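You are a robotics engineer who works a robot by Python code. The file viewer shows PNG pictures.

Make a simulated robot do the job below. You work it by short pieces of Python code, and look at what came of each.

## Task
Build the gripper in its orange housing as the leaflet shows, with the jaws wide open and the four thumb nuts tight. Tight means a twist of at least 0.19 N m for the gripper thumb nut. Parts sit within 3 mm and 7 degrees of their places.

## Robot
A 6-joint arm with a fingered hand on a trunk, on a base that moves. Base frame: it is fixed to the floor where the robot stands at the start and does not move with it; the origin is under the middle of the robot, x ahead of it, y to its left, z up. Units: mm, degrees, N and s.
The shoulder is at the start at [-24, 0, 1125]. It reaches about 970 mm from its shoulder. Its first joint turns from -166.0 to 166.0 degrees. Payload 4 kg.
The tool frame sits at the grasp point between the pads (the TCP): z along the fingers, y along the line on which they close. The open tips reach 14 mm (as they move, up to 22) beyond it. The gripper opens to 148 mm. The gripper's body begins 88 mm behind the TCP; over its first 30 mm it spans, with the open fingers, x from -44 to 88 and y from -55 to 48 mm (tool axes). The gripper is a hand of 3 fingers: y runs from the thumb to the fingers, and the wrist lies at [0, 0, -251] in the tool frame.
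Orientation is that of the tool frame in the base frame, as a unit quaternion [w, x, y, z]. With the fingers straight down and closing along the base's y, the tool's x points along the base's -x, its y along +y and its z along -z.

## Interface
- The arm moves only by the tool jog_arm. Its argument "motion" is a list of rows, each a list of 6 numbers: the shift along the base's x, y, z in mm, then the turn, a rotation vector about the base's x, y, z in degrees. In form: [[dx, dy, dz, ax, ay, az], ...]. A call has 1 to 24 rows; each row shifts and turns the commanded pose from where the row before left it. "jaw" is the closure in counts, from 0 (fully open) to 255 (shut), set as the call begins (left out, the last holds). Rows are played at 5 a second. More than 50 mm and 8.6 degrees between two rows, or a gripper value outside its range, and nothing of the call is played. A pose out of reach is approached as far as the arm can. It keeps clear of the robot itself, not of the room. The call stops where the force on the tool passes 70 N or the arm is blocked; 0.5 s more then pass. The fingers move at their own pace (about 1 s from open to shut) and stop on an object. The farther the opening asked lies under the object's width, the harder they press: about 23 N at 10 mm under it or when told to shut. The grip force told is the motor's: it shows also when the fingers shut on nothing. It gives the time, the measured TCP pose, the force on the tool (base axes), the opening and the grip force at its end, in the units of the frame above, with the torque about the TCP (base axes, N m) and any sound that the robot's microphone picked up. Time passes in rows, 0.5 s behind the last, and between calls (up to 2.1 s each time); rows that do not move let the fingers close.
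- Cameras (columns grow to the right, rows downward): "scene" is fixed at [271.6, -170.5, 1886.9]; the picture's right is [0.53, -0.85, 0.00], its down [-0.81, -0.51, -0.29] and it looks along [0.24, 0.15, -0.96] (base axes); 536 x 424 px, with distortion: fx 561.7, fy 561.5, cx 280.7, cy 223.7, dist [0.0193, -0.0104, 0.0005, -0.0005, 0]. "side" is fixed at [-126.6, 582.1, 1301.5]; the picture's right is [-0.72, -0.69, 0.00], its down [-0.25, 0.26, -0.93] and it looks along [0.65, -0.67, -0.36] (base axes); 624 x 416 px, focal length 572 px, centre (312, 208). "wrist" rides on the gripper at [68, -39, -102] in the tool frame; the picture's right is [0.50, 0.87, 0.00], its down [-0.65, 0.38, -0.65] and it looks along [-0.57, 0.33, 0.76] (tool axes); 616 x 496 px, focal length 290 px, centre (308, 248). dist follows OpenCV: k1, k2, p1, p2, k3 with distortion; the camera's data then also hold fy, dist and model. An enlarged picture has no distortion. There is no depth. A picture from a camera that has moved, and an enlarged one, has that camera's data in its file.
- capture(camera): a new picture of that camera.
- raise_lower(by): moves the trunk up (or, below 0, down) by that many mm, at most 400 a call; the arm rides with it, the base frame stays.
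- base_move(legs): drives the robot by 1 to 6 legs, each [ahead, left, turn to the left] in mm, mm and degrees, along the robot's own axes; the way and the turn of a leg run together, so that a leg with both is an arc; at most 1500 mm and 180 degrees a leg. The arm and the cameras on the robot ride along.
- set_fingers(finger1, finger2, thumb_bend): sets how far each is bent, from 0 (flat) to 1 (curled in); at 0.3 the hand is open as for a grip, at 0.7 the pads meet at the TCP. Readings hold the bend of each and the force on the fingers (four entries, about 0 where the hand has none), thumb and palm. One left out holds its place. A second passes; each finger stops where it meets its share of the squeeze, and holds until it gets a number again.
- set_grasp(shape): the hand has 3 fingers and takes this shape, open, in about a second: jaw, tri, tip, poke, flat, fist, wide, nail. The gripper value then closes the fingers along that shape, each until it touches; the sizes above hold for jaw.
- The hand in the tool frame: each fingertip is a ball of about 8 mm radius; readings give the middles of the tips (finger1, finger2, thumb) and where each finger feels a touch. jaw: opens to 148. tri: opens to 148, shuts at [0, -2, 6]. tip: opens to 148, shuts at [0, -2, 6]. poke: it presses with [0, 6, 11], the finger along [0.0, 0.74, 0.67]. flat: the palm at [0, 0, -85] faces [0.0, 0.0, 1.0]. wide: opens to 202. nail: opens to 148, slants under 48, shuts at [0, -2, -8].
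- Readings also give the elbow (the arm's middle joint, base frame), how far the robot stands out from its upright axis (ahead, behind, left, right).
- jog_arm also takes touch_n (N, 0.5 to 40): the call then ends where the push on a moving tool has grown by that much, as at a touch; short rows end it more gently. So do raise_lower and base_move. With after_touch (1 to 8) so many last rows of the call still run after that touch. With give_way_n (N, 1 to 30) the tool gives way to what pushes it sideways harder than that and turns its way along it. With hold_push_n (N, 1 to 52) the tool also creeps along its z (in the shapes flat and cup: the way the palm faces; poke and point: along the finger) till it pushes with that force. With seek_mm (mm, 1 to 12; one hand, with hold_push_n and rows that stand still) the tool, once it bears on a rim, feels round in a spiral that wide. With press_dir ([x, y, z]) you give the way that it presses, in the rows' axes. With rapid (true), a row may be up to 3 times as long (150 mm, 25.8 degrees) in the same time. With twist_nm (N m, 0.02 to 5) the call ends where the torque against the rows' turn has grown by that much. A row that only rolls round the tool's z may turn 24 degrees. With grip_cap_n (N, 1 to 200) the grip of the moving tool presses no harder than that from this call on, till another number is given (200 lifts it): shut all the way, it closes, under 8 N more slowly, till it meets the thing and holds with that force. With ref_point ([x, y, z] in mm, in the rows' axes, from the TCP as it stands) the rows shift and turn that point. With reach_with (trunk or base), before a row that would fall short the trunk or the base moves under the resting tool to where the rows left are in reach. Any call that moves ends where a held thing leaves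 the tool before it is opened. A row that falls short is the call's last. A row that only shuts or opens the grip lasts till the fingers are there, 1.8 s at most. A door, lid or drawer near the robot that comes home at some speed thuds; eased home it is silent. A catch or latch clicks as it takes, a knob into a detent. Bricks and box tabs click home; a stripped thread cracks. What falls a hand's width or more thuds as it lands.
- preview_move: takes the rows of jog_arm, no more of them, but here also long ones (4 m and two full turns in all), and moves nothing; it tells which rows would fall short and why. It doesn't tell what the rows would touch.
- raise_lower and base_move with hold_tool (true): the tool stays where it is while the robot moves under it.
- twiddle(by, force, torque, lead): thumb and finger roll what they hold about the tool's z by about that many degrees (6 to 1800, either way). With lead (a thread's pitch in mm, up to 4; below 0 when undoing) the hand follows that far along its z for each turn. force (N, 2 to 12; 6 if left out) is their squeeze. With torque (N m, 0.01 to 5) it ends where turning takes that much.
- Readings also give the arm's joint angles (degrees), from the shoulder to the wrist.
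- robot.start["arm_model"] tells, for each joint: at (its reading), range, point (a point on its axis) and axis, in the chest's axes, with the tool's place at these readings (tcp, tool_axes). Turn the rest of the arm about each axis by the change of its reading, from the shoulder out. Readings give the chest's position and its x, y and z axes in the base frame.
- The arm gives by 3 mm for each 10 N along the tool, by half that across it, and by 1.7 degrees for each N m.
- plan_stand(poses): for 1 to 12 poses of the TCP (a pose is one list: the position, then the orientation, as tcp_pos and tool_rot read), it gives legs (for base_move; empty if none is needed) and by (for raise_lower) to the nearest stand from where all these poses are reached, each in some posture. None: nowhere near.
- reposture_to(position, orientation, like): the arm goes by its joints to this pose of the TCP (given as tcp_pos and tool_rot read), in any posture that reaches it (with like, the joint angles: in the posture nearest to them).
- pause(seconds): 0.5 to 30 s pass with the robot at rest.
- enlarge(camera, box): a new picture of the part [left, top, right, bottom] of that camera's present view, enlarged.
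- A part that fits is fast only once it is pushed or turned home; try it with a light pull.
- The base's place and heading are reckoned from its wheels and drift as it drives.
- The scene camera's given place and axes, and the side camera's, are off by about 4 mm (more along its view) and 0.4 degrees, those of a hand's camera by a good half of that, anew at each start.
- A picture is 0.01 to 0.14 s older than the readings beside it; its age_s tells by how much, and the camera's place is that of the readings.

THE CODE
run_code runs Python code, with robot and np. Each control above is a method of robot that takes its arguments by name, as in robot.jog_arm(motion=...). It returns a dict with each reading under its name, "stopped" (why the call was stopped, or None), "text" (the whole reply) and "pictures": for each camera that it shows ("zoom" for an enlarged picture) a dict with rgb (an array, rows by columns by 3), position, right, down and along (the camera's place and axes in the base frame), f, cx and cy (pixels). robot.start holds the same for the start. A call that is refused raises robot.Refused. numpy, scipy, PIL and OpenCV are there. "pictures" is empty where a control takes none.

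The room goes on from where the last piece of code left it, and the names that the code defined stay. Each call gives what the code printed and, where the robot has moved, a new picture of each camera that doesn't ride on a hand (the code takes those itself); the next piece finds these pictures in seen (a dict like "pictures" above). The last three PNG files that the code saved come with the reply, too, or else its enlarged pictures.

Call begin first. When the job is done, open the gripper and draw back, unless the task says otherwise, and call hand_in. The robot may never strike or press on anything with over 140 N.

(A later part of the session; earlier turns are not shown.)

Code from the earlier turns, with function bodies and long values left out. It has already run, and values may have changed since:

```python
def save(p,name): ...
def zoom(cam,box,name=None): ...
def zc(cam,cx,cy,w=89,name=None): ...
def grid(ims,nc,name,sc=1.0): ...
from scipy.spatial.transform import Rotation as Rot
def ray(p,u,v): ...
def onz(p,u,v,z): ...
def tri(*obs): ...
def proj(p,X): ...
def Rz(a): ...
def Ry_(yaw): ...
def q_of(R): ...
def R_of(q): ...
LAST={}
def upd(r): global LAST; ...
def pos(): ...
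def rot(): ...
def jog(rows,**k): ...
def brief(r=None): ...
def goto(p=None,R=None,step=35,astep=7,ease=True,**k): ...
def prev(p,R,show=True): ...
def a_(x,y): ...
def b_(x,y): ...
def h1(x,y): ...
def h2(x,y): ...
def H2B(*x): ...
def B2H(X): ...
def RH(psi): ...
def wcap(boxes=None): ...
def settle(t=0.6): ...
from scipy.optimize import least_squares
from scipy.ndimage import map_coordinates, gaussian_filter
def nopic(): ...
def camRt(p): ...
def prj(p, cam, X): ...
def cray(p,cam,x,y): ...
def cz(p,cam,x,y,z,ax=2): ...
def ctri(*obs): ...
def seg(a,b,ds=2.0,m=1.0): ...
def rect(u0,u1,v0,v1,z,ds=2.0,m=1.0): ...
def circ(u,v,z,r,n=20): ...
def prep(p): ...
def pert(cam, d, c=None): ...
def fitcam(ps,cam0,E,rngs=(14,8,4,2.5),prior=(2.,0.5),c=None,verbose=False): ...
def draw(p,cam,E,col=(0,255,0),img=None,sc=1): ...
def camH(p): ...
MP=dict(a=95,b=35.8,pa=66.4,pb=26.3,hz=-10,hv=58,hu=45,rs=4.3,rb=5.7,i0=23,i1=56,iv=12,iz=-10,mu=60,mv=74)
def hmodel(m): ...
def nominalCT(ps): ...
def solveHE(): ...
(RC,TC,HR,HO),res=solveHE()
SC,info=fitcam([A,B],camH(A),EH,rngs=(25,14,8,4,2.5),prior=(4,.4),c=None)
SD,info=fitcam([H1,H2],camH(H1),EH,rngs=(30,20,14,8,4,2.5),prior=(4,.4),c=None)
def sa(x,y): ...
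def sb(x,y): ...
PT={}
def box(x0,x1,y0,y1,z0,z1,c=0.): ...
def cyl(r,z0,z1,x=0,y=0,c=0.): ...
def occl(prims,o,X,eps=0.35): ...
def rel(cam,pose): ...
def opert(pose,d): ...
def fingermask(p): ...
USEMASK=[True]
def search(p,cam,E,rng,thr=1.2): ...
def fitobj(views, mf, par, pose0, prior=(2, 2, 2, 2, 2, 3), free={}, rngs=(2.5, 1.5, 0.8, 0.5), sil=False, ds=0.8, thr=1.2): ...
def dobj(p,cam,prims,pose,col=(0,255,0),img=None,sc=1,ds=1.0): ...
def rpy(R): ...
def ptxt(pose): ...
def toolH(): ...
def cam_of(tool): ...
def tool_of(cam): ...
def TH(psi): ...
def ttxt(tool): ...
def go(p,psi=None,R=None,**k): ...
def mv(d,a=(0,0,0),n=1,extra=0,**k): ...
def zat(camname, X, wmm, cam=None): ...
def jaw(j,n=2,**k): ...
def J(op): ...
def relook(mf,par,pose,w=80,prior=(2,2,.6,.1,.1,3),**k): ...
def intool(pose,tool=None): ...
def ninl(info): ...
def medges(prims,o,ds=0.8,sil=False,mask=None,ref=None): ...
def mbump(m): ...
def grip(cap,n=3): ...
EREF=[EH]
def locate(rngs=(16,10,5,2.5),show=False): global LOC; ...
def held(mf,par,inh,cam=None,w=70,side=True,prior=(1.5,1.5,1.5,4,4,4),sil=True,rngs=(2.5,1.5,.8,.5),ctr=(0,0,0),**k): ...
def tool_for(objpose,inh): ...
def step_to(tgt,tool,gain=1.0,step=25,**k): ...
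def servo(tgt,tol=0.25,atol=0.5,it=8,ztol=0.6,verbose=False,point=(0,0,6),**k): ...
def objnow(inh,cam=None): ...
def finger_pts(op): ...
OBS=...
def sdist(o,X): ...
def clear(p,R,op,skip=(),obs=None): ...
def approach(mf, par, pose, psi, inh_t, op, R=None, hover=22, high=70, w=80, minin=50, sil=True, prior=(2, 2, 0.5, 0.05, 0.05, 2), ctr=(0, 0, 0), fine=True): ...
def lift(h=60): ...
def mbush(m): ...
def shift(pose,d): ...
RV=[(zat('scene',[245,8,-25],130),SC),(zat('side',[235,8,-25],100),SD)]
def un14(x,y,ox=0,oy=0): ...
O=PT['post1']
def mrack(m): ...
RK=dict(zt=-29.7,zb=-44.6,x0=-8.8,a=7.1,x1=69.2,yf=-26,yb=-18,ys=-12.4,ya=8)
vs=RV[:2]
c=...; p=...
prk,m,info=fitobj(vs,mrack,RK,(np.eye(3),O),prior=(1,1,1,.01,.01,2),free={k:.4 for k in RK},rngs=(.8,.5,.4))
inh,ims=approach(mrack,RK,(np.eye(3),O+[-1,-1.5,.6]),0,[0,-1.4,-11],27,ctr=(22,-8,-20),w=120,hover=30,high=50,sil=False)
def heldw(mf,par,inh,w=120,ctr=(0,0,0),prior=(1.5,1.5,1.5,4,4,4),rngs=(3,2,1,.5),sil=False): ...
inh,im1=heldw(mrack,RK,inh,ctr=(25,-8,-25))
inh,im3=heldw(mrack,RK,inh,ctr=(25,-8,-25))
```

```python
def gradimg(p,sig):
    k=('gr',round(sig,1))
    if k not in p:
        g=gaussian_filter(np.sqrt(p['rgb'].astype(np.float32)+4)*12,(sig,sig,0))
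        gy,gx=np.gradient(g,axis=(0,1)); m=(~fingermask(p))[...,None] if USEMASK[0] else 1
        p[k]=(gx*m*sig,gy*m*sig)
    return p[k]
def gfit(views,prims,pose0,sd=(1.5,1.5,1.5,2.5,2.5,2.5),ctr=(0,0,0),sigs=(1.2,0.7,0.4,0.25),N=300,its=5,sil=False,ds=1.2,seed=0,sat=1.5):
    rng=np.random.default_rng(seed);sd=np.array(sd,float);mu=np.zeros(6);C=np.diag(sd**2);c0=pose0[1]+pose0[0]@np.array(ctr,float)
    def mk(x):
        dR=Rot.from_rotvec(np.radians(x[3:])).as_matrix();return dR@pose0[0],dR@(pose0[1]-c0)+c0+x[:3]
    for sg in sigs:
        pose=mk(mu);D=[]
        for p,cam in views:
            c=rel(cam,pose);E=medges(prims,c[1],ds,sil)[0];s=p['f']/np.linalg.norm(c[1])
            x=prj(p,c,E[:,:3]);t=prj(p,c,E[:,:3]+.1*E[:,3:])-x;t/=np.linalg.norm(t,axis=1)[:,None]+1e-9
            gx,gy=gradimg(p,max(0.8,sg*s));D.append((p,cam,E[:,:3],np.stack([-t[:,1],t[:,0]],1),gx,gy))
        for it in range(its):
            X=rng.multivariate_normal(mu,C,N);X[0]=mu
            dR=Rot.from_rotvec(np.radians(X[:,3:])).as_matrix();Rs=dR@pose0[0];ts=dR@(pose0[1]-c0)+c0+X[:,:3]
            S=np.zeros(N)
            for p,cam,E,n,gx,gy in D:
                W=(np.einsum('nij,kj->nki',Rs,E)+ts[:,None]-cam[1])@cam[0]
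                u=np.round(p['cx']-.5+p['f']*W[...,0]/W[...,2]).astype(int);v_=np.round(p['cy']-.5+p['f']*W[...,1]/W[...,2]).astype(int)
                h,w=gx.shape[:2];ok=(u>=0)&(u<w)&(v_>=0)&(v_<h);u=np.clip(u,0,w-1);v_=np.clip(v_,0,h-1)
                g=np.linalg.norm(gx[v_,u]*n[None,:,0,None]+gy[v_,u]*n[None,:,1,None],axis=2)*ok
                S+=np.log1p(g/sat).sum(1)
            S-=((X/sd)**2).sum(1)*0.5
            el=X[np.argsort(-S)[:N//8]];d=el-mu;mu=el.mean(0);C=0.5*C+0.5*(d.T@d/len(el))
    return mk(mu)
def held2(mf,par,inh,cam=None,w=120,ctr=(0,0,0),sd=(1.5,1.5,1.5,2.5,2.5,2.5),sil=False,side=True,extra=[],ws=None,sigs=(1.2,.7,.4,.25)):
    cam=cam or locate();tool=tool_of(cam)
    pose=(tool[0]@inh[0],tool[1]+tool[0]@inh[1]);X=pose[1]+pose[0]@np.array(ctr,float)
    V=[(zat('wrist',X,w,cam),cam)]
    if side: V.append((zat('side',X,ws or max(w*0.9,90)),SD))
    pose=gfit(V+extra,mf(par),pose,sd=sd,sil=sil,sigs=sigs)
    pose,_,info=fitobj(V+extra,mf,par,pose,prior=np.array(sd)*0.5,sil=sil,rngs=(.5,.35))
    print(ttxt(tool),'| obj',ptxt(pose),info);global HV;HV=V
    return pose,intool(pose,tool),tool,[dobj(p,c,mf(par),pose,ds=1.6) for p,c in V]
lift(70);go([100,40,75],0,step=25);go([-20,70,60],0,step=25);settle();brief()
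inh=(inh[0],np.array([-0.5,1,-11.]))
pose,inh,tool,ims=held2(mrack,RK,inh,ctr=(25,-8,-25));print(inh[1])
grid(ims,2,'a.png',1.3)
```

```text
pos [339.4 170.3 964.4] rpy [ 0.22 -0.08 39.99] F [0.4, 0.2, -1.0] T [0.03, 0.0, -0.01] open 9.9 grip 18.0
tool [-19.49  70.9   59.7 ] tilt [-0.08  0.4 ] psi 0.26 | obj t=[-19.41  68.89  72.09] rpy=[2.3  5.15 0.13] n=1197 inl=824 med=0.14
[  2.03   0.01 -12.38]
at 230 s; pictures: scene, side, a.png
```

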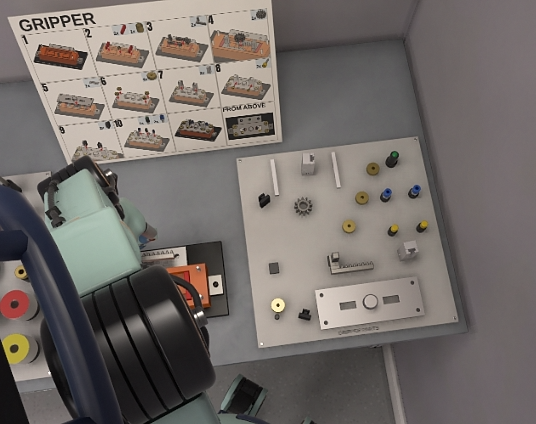

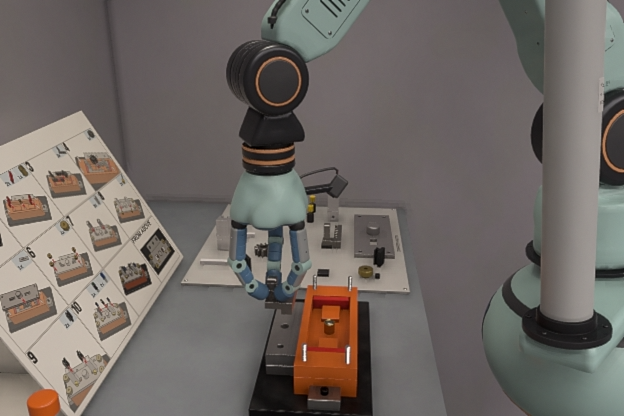

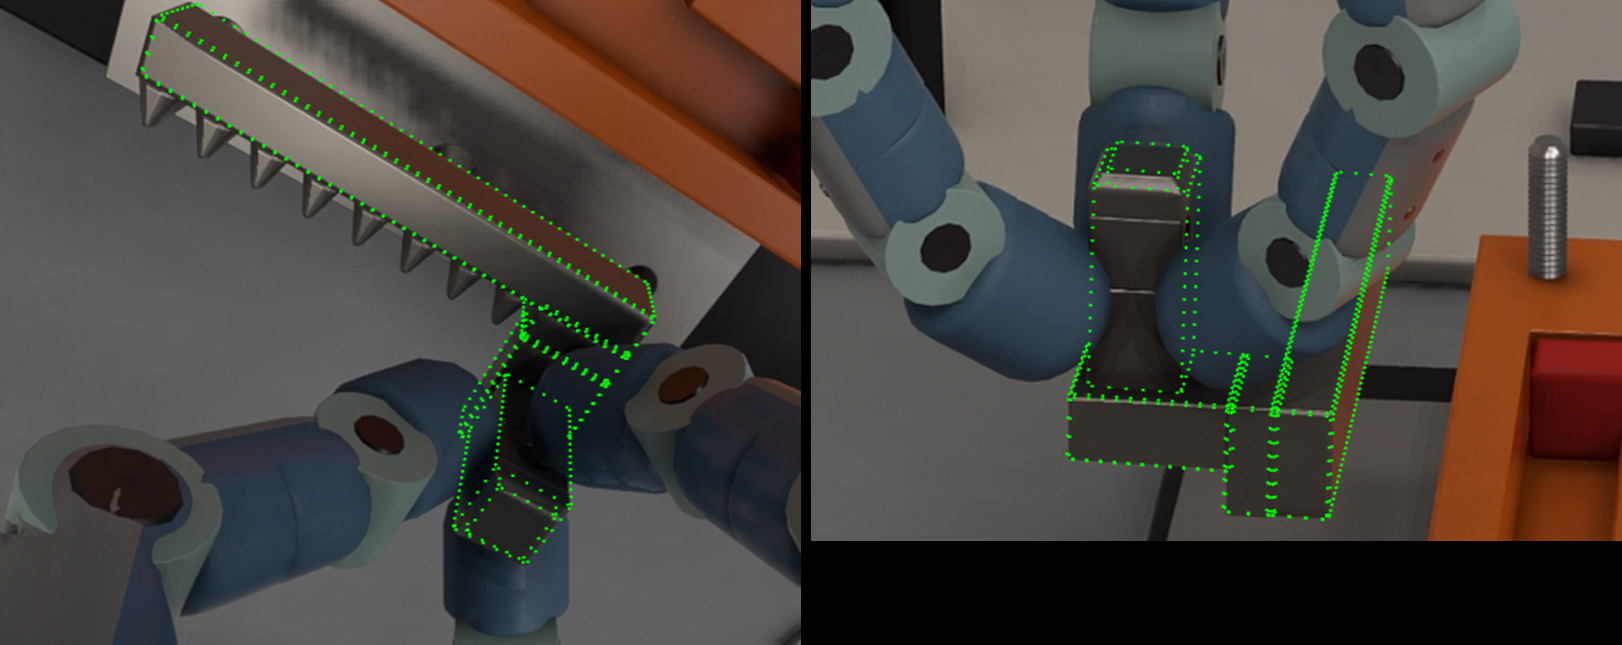

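```python
def pnp(obs,pose0,prior=(5,5,5,10,10,10)):
    def f(x):
        ps=opert(pose0,x);o=[]
        for p,cam,X,xy in obs:
            c=rel(cam,ps);s=p['f']/np.linalg.norm(c[1]);o+=list((prj(p,c,np.array(X,float))[0]-xy)/s/0.15)
        return np.array(o+list(x/np.array(prior)))
    s=least_squares(f,np.zeros(6));return opert(pose0,s.x),s.fun[:-6].reshape(-1,2)*.15
def uns(x,y,sc,ox=0,oy=0): return np.array([(x-ox+.5)/sc-.5,(y-oy+.5)/sc-.5])
(pw,cw),(ps_,cs_)=HV;m=RK
ob=[(pw,cw,(m['x1'],m['yb'],m['zt']),uns(136,74,1.3)),(pw,cw,(m['x1'],m['yf'],m['zt']),uns(149,19,1.3)),(pw,cw,(m['x0'],m['yf'],m['zt']),uns(655,325,1.3)),
(ps_,cs_,(m['x0'],m['yf'],m['zt']),uns(1335,413,1.3,811)),(ps_,cs_,(m['x0'],m['ya'],m['zt']),uns(1069,398,1.3,811)),(ps_,cs_,(m['x0'],m['yf'],m['zb']),uns(1329,519,1.3,811)),(ps_,cs_,(m['x0'],m['ya'],m['zb']+5.7),uns(1067,460,1.3,811)),(ps_,cs_,(-6,6,-1.7),uns(1091,188,1.3,811))]
a,res=pnp(ob,pose);print(ptxt(a),res)
b,_,info=fitobj(HV,mrack,RK,a,prior=(.7,.7,.7,1,1,1),rngs=(.6,.4));print(ptxt(b),info)
c=gfit(HV,mrack(RK),pose,sd=(2,2,2,3,3,3),N=600,its=8,sigs=(1.5,1,.6,.4,.25),ctr=(10,-10,-30));print(ptxt(c))
grid([dobj(p,cm,mrack(RK),b,ds=2.5,sc=2) for p,cm in HV][:1],1,'a.png')
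```

```text
t=[-20.24  69.31  72.27] rpy=[1.5  3.74 0.05] [[-0.25  0.44]
 [ 0.34 -0.37]
 [ 0.3  -0.72]
 [-0.35 -0.02]
 [-0.19 -0.28]
 [ 0.08 -0.08]
 [-0.    0.15]
 [-0.2  -0.07]]
t=[-20.52  69.39  72.33] rpy=[ 1.4   2.97 -0.2 ] n=1270 inl=958 med=0.10
t=[-16.24  63.75  70.58] rpy=[ 3.49 13.26  9.27]
at 230 s; pictures: a.png
```

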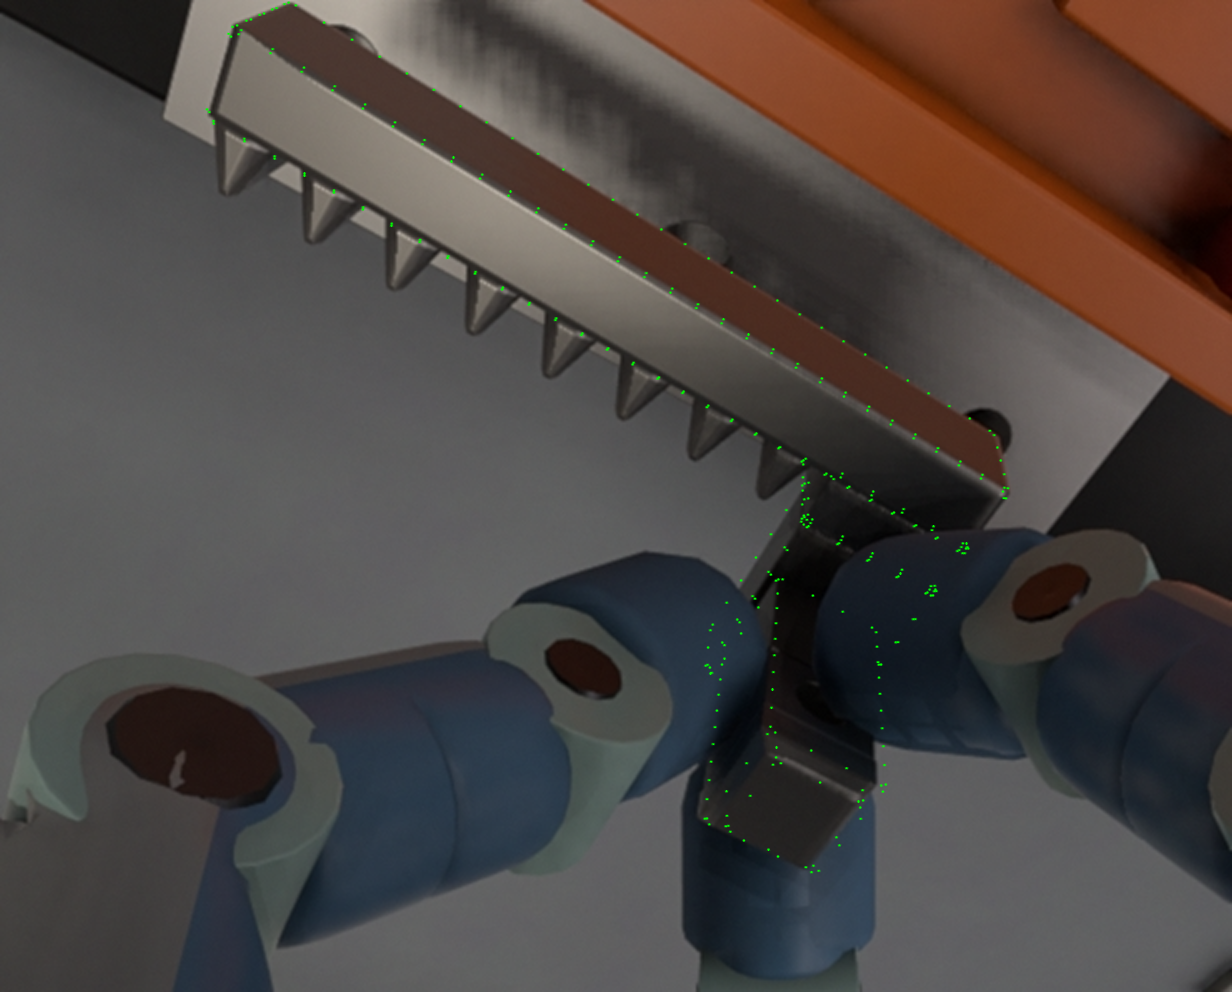

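```python
TV=[(p,rel(c,tool)) for p,c in HV]; inh=intool(b,tool)
def addviews(TV,inh,ctr,w=120,ws=120,wrist=True):
    cam=locate();tool=tool_of(cam);X=tool[1]+tool[0]@(inh[1]+inh[0]@np.array(ctr,float))
    V=[(zat('side',X,ws),SD)]+([(zat('wrist',X,w,cam),cam)] if wrist else [])
    V=[(p,rel(c,tool)) for p,c in V];TV+=V;return V,tool
def wrpy(inh,psi=0): return rpy(TH(psi)@inh[0])
go([0,40,70],-90,step=25,astep=6);settle()
V,tool=addviews(TV,inh,(28,-10,-25))
a,_,info=fitobj(V,mrack,RK,inh,prior=(1,1,1,2,2,2),rngs=(1.2,.8,.5,.35));print(a[1],wrpy(a),info)
a,_,info=fitobj(TV,mrack,RK,a,prior=(1,1,1,2,2,2),rngs=(.6,.4,.3));print(a[1],wrpy(a),info)
grid([dobj(p,c,mrack(RK),a,ds=2) for p,c in V],2,'a.png',1.3)
```

```text
[  1.25   0.3  -12.46] [ 1.19  4.63 -0.47] n=1588 inl=1192 med=0.10
[  1.43   0.25 -12.54] [ 1.5   4.6  -0.44] n=2755 inl=1914 med=0.12
at 235 s; pictures: scene, side, a.png
```

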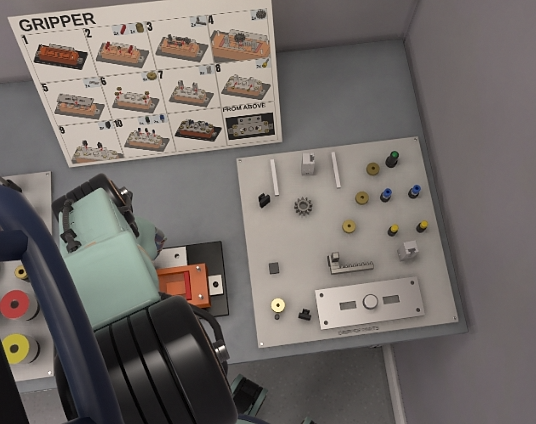

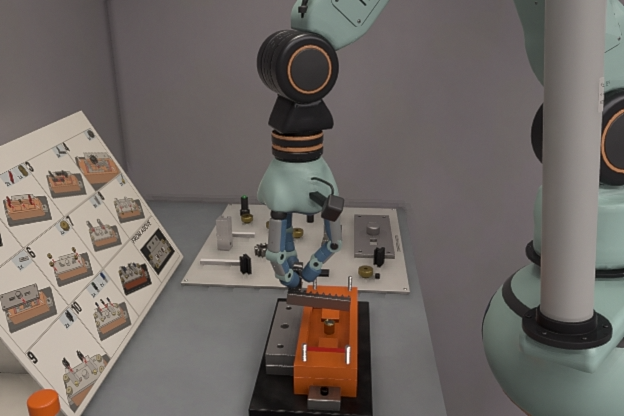

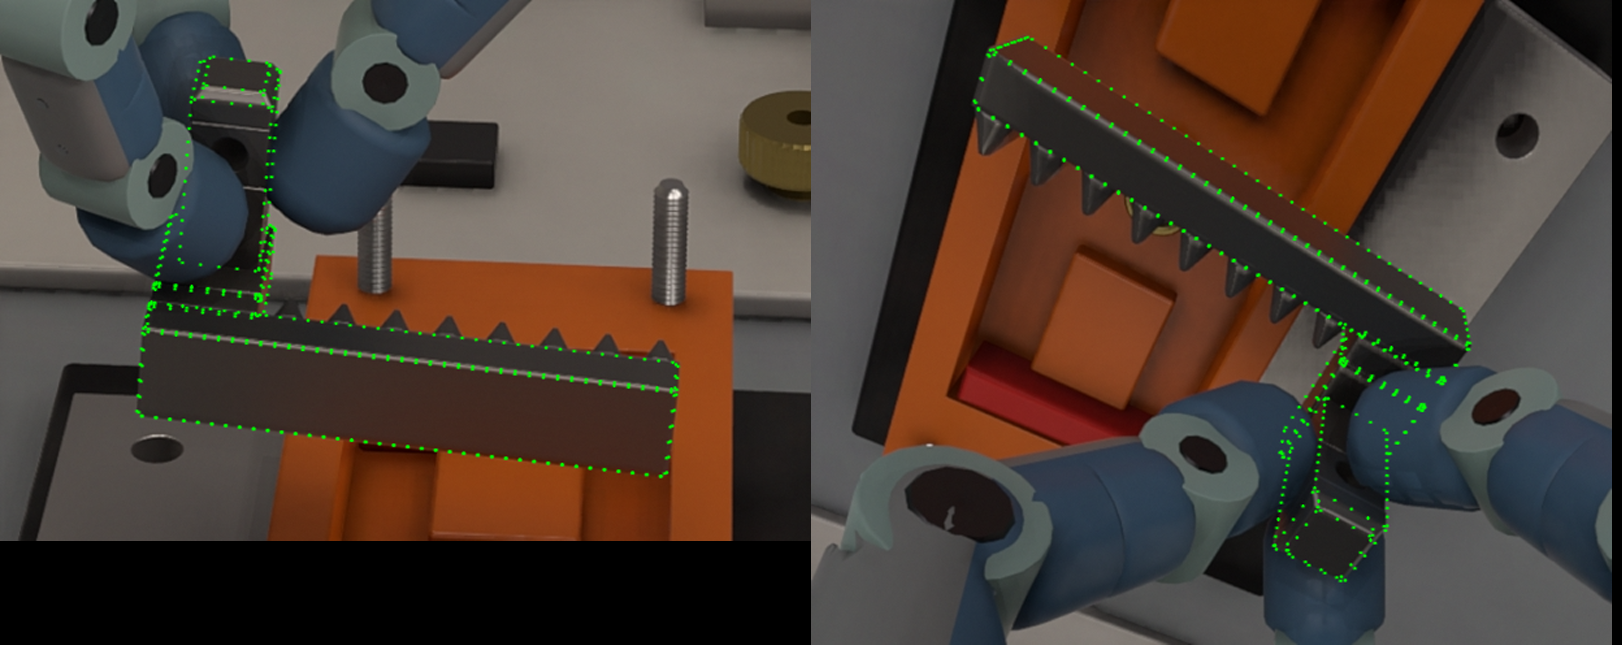

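```python
inh=a
def servo(tgt,tol=0.25,atol=0.4,it=8,ztol=0.8,verbose=False,point=(0,0,6),**k):
    pt=np.array(point,float);hist=[]
    for i in range(it+1):
        cam=locate();tool=tool_of(cam)
        e=(tgt[1]+tgt[0]@pt)-(tool[1]+tool[0]@pt);a=Rot.from_matrix(tgt[0]@tool[0].T).as_rotvec(degrees=True)
        hist.append(np.round(e,2))
        if verbose: print('  err',e,a)
        if (np.abs(e[:2]).max()<tol and abs(e[2])<ztol and np.abs(a).max()<atol) or i==it: break
        g=1.0 if np.abs(e).max()>2 else 0.5
        ga=1.0 if np.abs(a).max()>1.5 else 0.5
        a2=a*ga if np.abs(a).max()>atol*0.6 else a*0
        d=e*g-np.cross(np.radians(a2),tool[0]@pt)
        n=int(max(1,np.ceil(np.linalg.norm(d)/k.get('step',20)),np.ceil(np.linalg.norm(a2)/5)))
        r=mv(d,a2,n=n,**{q:w for q,w in k.items() if q!='step'})
        if r['stopped']: print('STOP',r['stopped']);cam=locate();break
    print('servo',i,'err',e,a)
    return cam
tg=tool_for((np.eye(3),np.array([-45.8,1.0,44.5+30])),inh);go(tg[1],R=tg[0],step=20,astep=6)
tg=tool_for((np.eye(3),np.array([-45.8,1.0,44.5+8])),inh)
cam=servo(tg,tol=0.4,step=8,touch_n=3,verbose=True,point=inh[1]+inh[0]@[25,-20,-44])
V,tool=addviews([],inh,(25,-10,-25),ws=100)
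a,_,info=fitobj(V,mrack,RK,inh,prior=(.7,.7,.7,1,1,1),rngs=(.8,.5,.35));print(a[1],wrpy(a),info);objnow(a,cam)
grid([dobj(p,c,mrack(RK),a,ds=2) for p,c in V],2,'a.png',1.3)
```

```text
err [  0.61   0.52 -21.98] [-0.12 -0.23  0.12]
  err [-0.45  0.02  0.45] [-0.04 -0.12 -0.34]
  err [-0.43 -0.08  0.34] [-0.06 -0.12 -0.34]
  err [ 0.79 -0.05 -0.18] [-0.1  -0.17  0.17]
  err [-0.22  0.04  0.34] [-0.11 -0.19  0.15]
servo 4 err [-0.22  0.04  0.34] [-0.11 -0.19  0.15]
[  0.99   0.4  -11.9 ] [ 0.78  5.25 -1.22] n=1094 inl=783 med=0.13
tool [-44.18   2.06  39.76] tilt [-1.43 -4.39] psi 0.40 | obj t=[-45.49   1.36  51.62] rpy=[-0.56  0.83 -0.94]
at 242 s; pictures: scene, side, a.png
```

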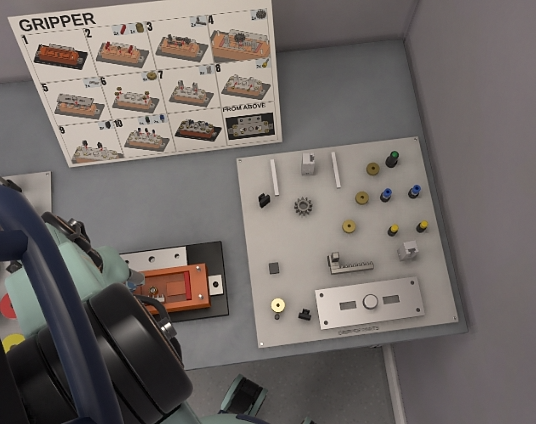

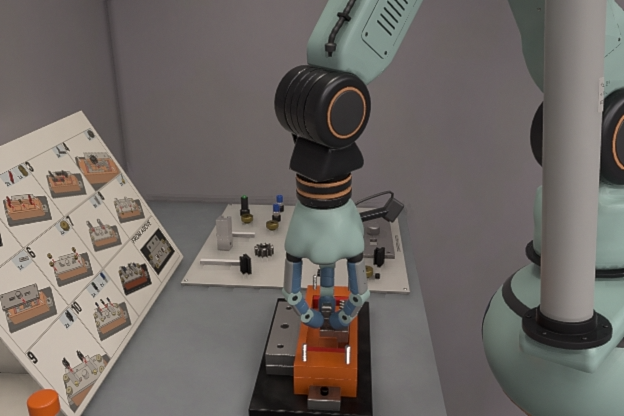

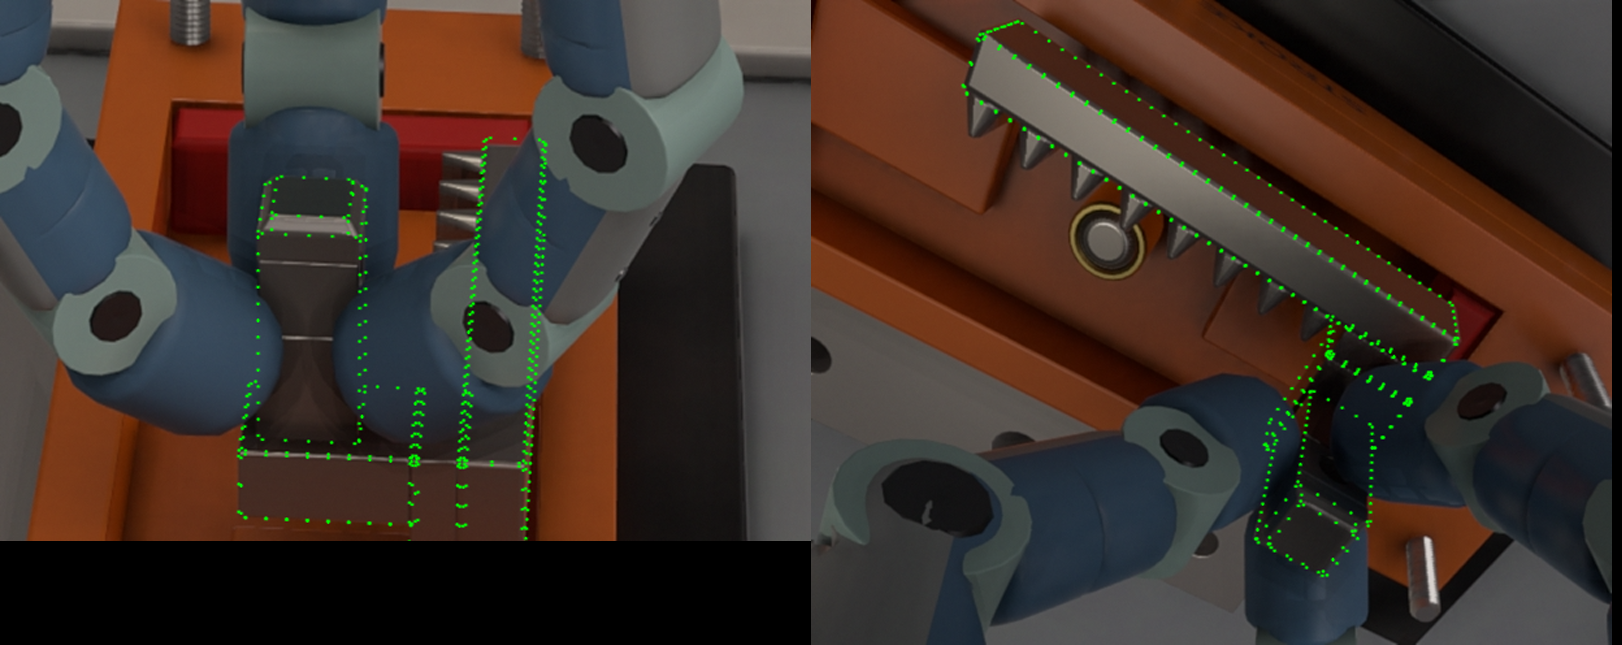

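```python
inh=a
def rackfit(inh,prior=(.7,.7,.7,1.5,1.5,1.5),rngs=(1.2,.8,.5,.35)):
    V,tool=addviews([],inh,(25,-10,-30),ws=110)
    a,_,info=fitobj(V,mrack,RK,inh,prior=prior,rngs=rngs);pose=(tool[0]@a[0],tool[1]+tool[0]@a[1])
    print(ttxt(tool),'| obj',ptxt(pose),info,'ends',shift(pose,[-8.9,-25.9,-44.5])[1],shift(pose,[69.2,-25.9,-44.5])[1])
    return a,pose,[dobj(p,c,mrack(RK),a,ds=2) for p,c in V]
tg=tool_for((Rot.from_euler('y',-.5,degrees=True).as_matrix(),np.array([-45.8,0.9,44.5+2])),inh)
cam=servo(tg,tol=0.4,step=4,touch_n=3,point=inh[1]+inh[0]@[25,-20,-44])
mv([0,0,-9],n=6,touch_n=2.5);brief()
inh,pose,ims=rackfit(inh)
grid(ims,2,'a.png',1.3)
```

```text
servo 3 err [-0.03  0.26 -0.75] [ 0.09 -0.09  0.  ]
pos [272.8 146.3 929.7] rpy [-5.63  1.   41.  ] F [0.3, 0.1, -1.5] T [0.04, 0.01, 0.02] open 9.3 grip 18.0
tool [-44.02   2.09  25.81] tilt [-1.07 -5.64] psi 1.31 | obj t=[-45.3    1.09  37.74] rpy=[ 0.27  0.41 -0.3 ] n=1214 inl=885 med=0.12 ends [-54.65 -24.56  -6.81] [ 23.45 -24.96  -7.38]
at 246 s; pictures: scene, side, a.png
```

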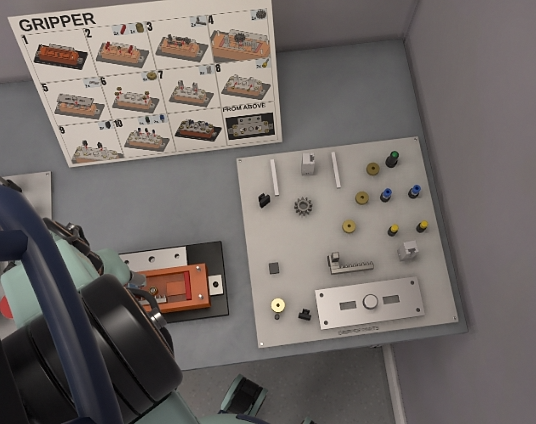

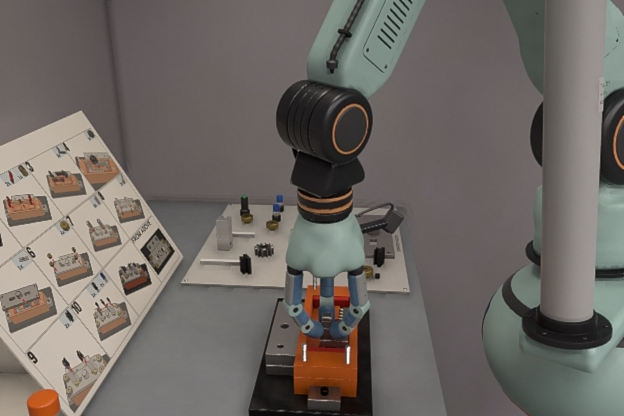

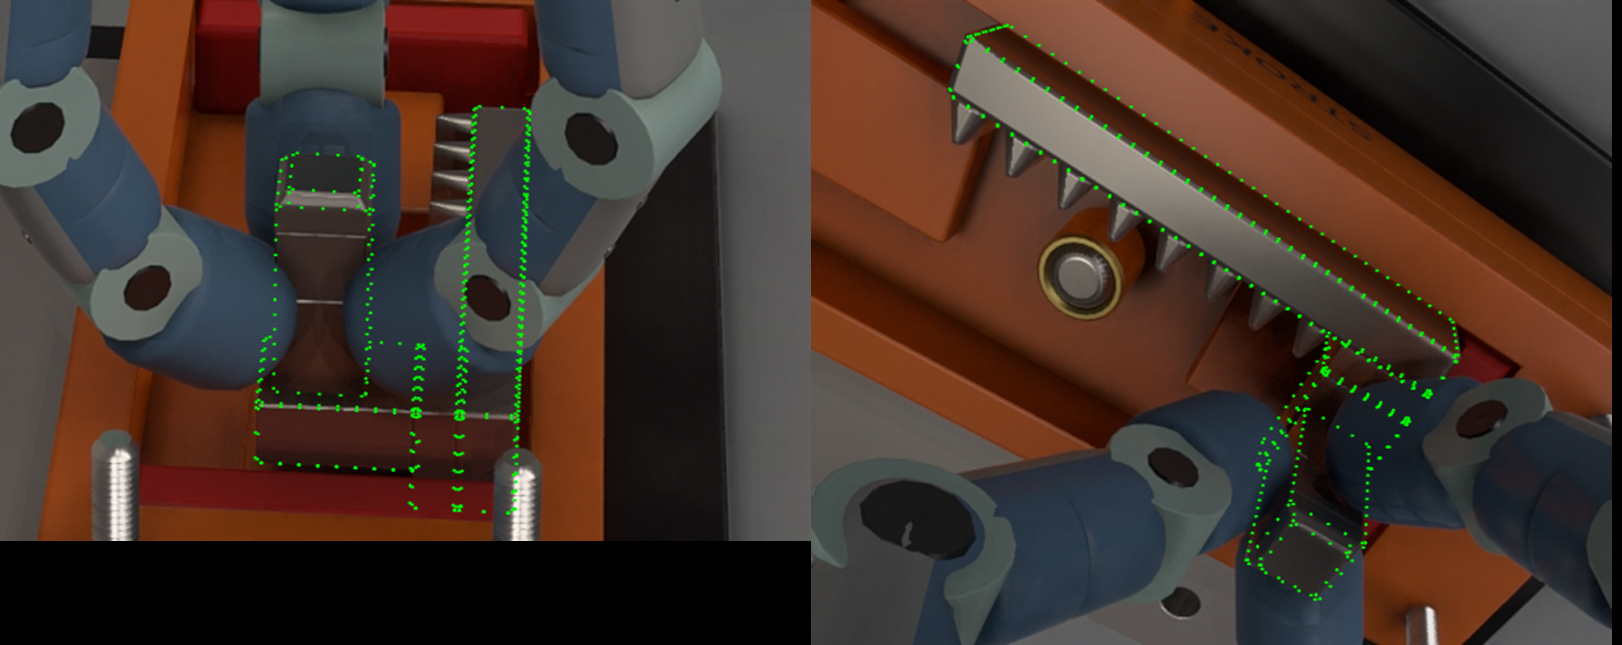

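```python
mv([0,-1.7,0],[0,0,0.2],n=3,touch_n=3);brief()
mv([0,0,-11],n=11,touch_n=4);brief()
inh,pose,ims=rackfit(inh)
grid(ims,2,'a.png',1.0)
```

```text
pos [270.4 144.9 929.8] rpy [-5.63  1.   41.  ] F [1.0, -0.1, -1.9] T [0.03, 0.0, 0.02] open 9.8 grip 17.7
pos [270.9 145.6 920. ] rpy [-5.63  1.   41.  ] F [0.2, 0.2, -0.3] T [0.01, -0.02, 0.02] open 9.2 grip 17.6 STOP:stopped in row 11: the force on the tool changed by as much as was asked; the commanded pose now lies on the row's line, as far along as the tool got
tool [-44.08   0.56  17.1 ] tilt [-1.02 -5.6 ] psi 1.34 | obj t=[-45.23   0.03  28.95] rpy=[-0.47  0.58 -0.38] n=1004 inl=655 med=0.14 ends [-54.76 -26.17 -15.24] [ 23.34 -26.68 -16.03]
at 250 s; pictures: scene, side, a.png
```

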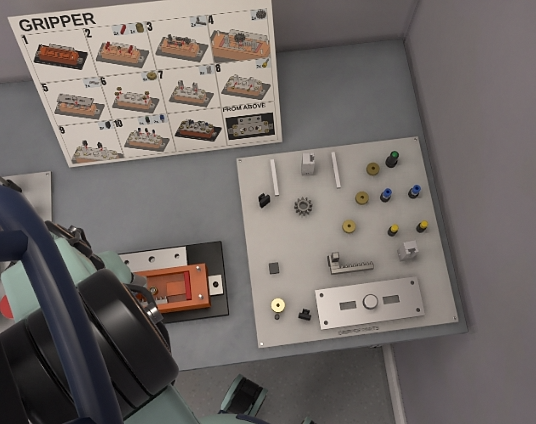

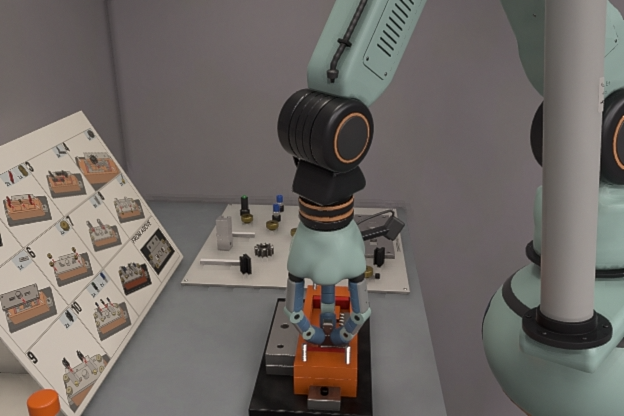

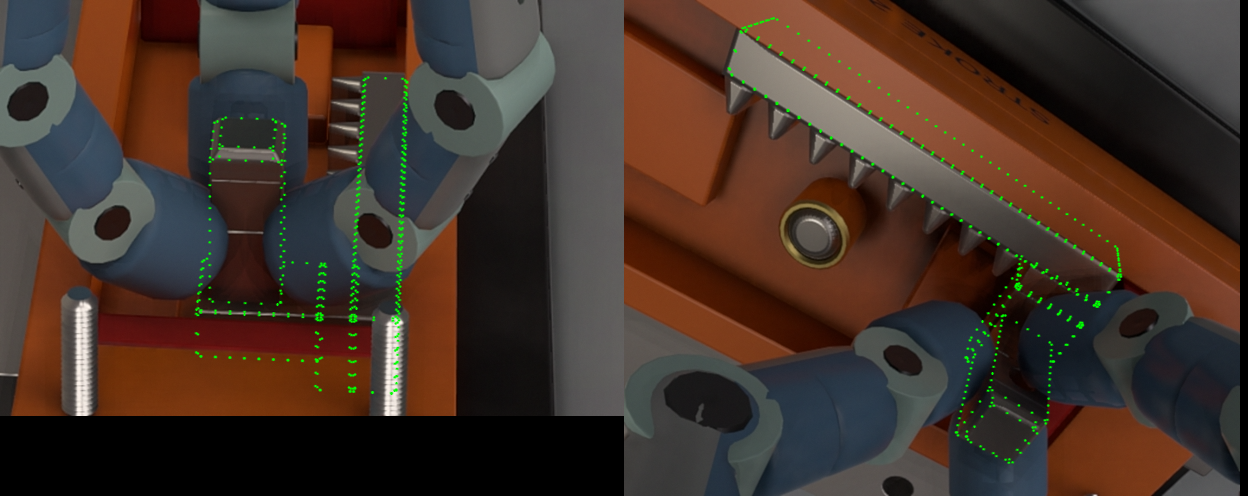

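```python
mv([-2.8,0,0],n=5,touch_n=4);brief()
jaw(255,2,grip_cap_n=4);jaw(J(26),2);brief()
mv([0,0,40],n=5);jaw(J(90),1)
go([-20,0,75],-30)
def fitplaced(mf,par,pose,w=110,ctr=(0,0,0),prior=(1,1,.5,.5,.5,.5),rngs=(1.2,.8,.5,.35),sil=False,ws=None):
    cam=locate();X=shift(pose,ctr)[1];V=[(zat('wrist',X,w,cam),cam),(zat('side',X,ws or w),SD)]
    a,_,info=fitobj(V,mf,par,pose,prior=prior,rngs=rngs,sil=sil);print(ptxt(a),info)
    return a,[dobj(p,c,mf(par),a,ds=2) for p,c in V]
RA,ims=fitplaced(mrack,RK,(np.eye(3),np.array([-47.8,0,28.5])),ctr=(22,-8,-20))
grid(ims,2,'a.png')
del OBS['post1'],OBS['bar1']
```

```text
pos [267.3 144.9 920.2] rpy [-5.62  1.01 41.1 ] F [2.0, 0.6, 0.9] T [0.05, -0.04, 0.02] open 9.1 grip 18.5
pos [269.  145.  919.5] rpy [-5.73  1.04 40.99] F [-0.4, 0.1, -0.7] T [-0.02, -0.01, 0.01] open 26.2 grip 0.1
t=[-47.27  -0.13  29.28] rpy=[-0.25  0.08 -0.16] n=1718 inl=1305 med=0.11
at 258 s; pictures: scene, side, a.png
```

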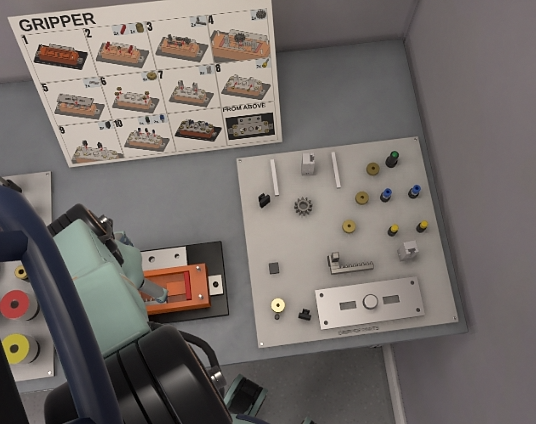

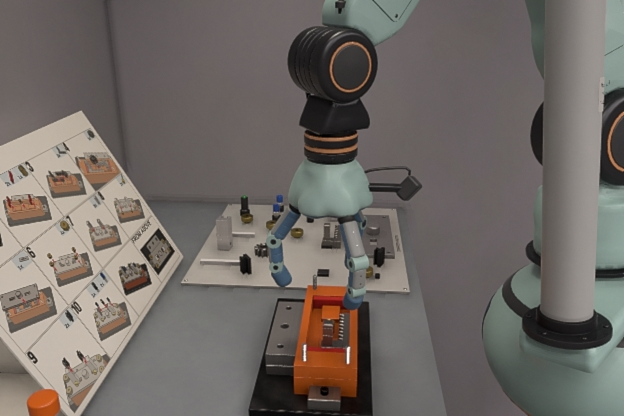

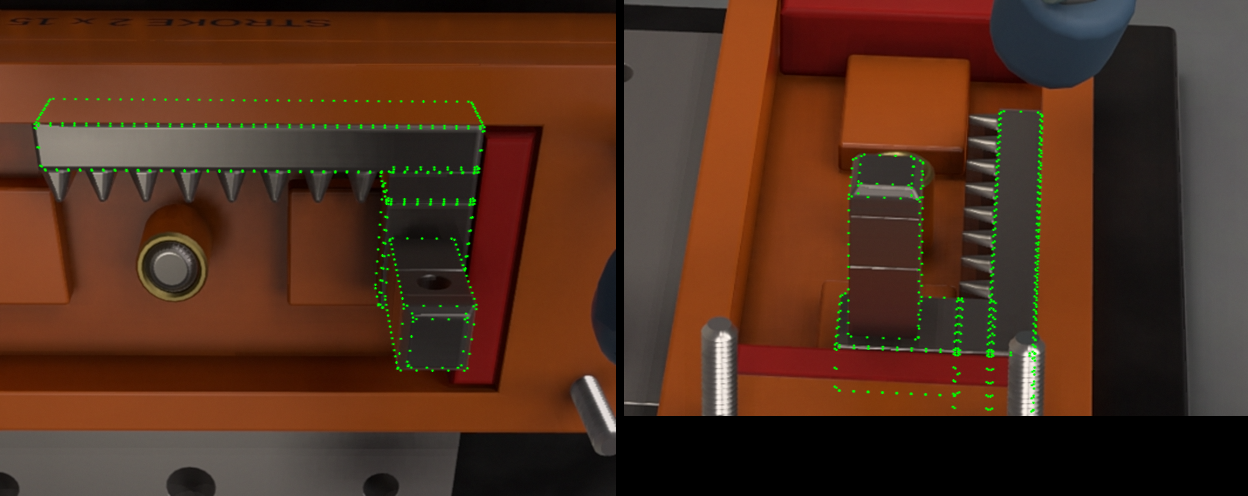

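```python
m=MP
EOUT=rect(-95,95,-m['b'],m['b'],0)
EHOLE=np.vstack([circ(m['hu'],m['hv'],m['hz'],m['rs']),circ(-m['hu'],m['hv'],m['hz'],m['rs']),circ(0,m['hv'],m['hz'],m['rb'])])
EREF[0]=np.vstack([EOUT,rect(-m['pa'],m['pa'],-m['pb'],m['pb'],0),EHOLE])
go([110,40,80],0)
O2=PT['post2'];V=[(zat('scene',O2+[25,-10,-25],130),SC)]
a,_,info=fitobj(V,mrack,RK,(np.eye(3),O2),prior=(1,1,.1,.01,.01,1),rngs=(1,.6,.4));print(ptxt(a),info)
print(clear(O2+[0,0,-11],TH(0),27,['post2','bar2']))
inh,ims=approach(mrack,RK,(np.eye(3),a[1]+[-.5,-1.2,.3]),0,[0,-1.0,-11],27,ctr=(22,-8,-20),w=120,hover=30,high=70,sil=False,minin=400)
if inh:
    grip(6,1);grip(18);mv([0,0,10],n=4);lift(85);brief()
    go([110,50,85],-30,step=25,astep=6);go([0,45,85],-90,step=25,astep=6);settle();brief()
    inh=(TH(0).T@Rot.from_euler('xyz',[1,4,0],degrees=True).as_matrix(),np.array([.7,.2,-12.]))
    TV=[];V,tool=addviews(TV,inh,(28,-10,-25))
    a,_,info=fitobj(V,mrack,RK,inh,prior=(1,1,1,2,2,2),rngs=(2,1.2,.8,.5,.35));print(a[1],wrpy(a),info)
    grid([dobj(p,c,mrack(RK),a,ds=2) for p,c in V],2,'a.png',1.3)
else: grid(ims,2,'a.png')
```

```text
t=[328.13  19.83  -0.72] rpy=[ 0.   -0.   -0.02] n=1106 inl=643 med=0.16
[(27.3, 'cover'), (41.8, 'nut2')]
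tool [327.67  18.7   16.86] tilt [-0.01  0.03] psi -0.33 | obj t=[328.63  18.14  -1.81] rpy=[-0.01  0.03 -0.19] n=985 inl=716 med=0.12 in tool [ 0.55 -0.97 18.67]
tool [325.24  18.76 -10.74] tilt [-0.01  0.03] psi -0.43 | obj t=[327.22  18.75  -0.02] rpy=[ 0.01  0.   -0.27] n=946 inl=643 med=0.12 in tool [ -0.    -1.98 -10.72]
fine [ 0.98 -0.01 -0.28]
open 8.0 grip 6.0 [4.9, 5.3, 0.0, 0.0, 4.7, 0.1] [[11.8, 5.8, 5.7], [-10.8, 6.1, 6.8], [0.0, -10.6, 5.8]] [-0.4, -0.6, 0.1]
open 7.7 grip 12.6 [12.1, 12.2, 0.1, 0.0, 6.8, 0.1] [[10.8, 5.0, 5.1], [-10.8, 6.1, 6.8], [-0.1, -8.6, 4.7]] [-0.5, -0.3, -0.1]
pos [ 522.  -129.   985.5] rpy [ 0.18 -0.19 39.52] F [-0.3, 0.9, -2.2] T [0.02, 0.0, 0.01] open 7.7 grip 17.8
pos [332.9 138.1 989.6] rpy [ -0.1    0.21 -50.05] F [-1.0, 0.1, -2.1] T [-0.02, -0.03, -0.02] open 8.2 grip 18.6
[  0.72  -0.75 -11.82] [1.03 5.97 0.1 ] n=1179 inl=874 med=0.10
at 280 s; pictures: scene, side, a.png
```

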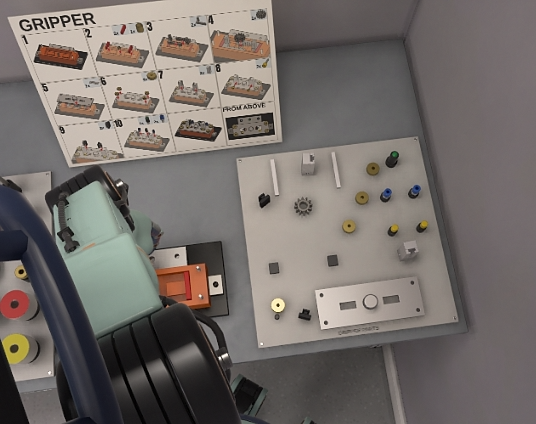

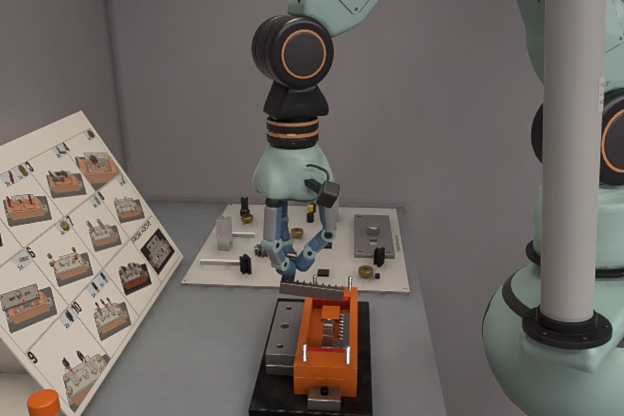

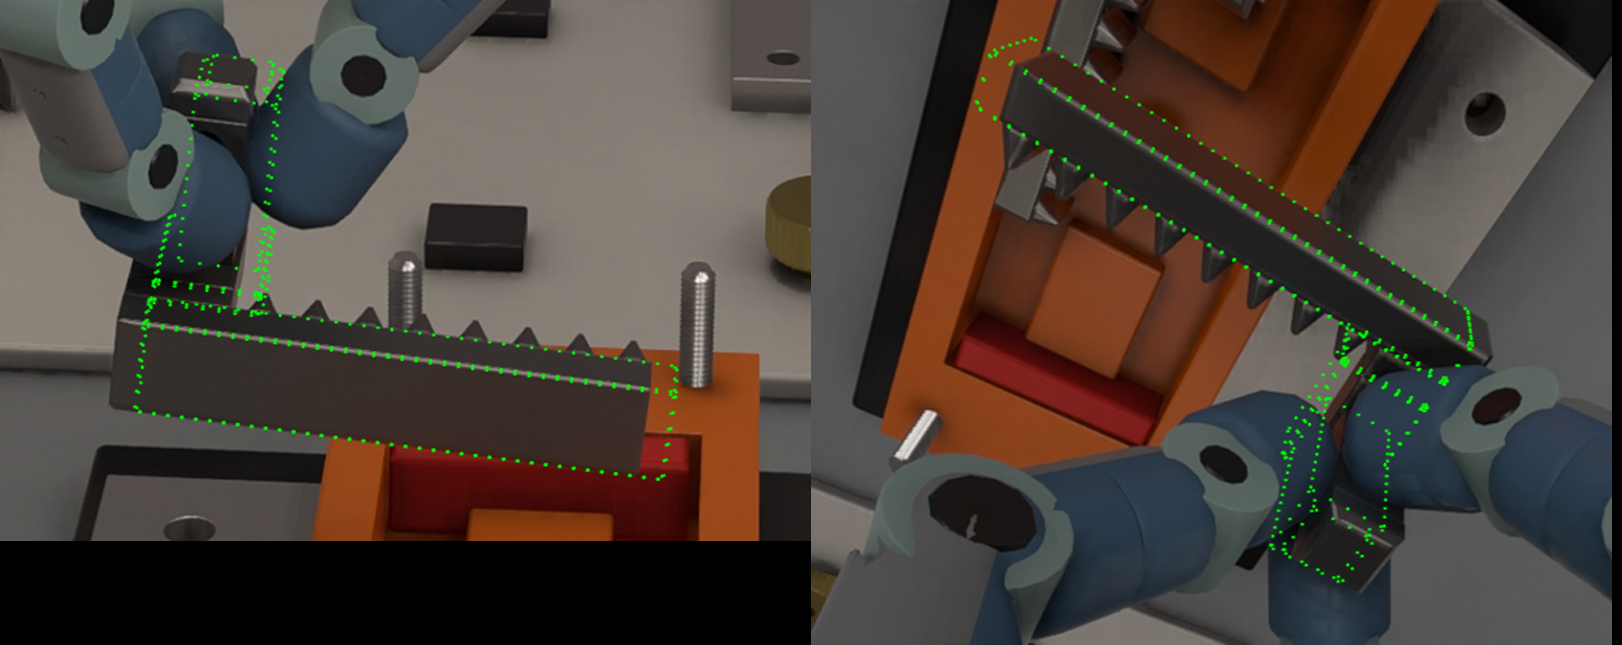

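```python
a=shift(a,[-3.7,0,0])
a,_,info=fitobj(V,mrack,RK,a,prior=(1,1,1,2,2,2),rngs=(1,.8,.5,.35));print(a[1],wrpy(a),info)
inh=a
go([45,20,85],-175,step=25,astep=6)
tg=tool_for((Rz(180),np.array([45.3,-1.0,44.5+30])),inh);go(tg[1],R=tg[0],step=20,astep=6)
tg=tool_for((Rz(180),np.array([45.3,-1.0,44.5+8])),inh)
cam=servo(tg,tol=0.4,step=8,touch_n=3,point=inh[1]+inh[0]@[25,-20,-44])
inh,pose,ims=rackfit(inh)
grid(ims,2,'a.png',1.3)
```

```text
[  0.74   3.05 -12.25] [0.98 6.07 0.17] n=1480 inl=1099 med=0.11
servo 8 err [0.5  0.34 0.2 ] [-0.09  0.04  0.  ]
tool [40.45 -1.92 40.41] tilt [-1.05 -6.04] psi 179.94 | obj t=[43.89 -1.55 52.31] rpy=[  -0.69    3.2  -179.48] n=1426 inl=906 med=0.13 ends [55.   24.98  8.69] [-22.97  24.28   4.33]
at 290 s; pictures: scene, side, a.png
```

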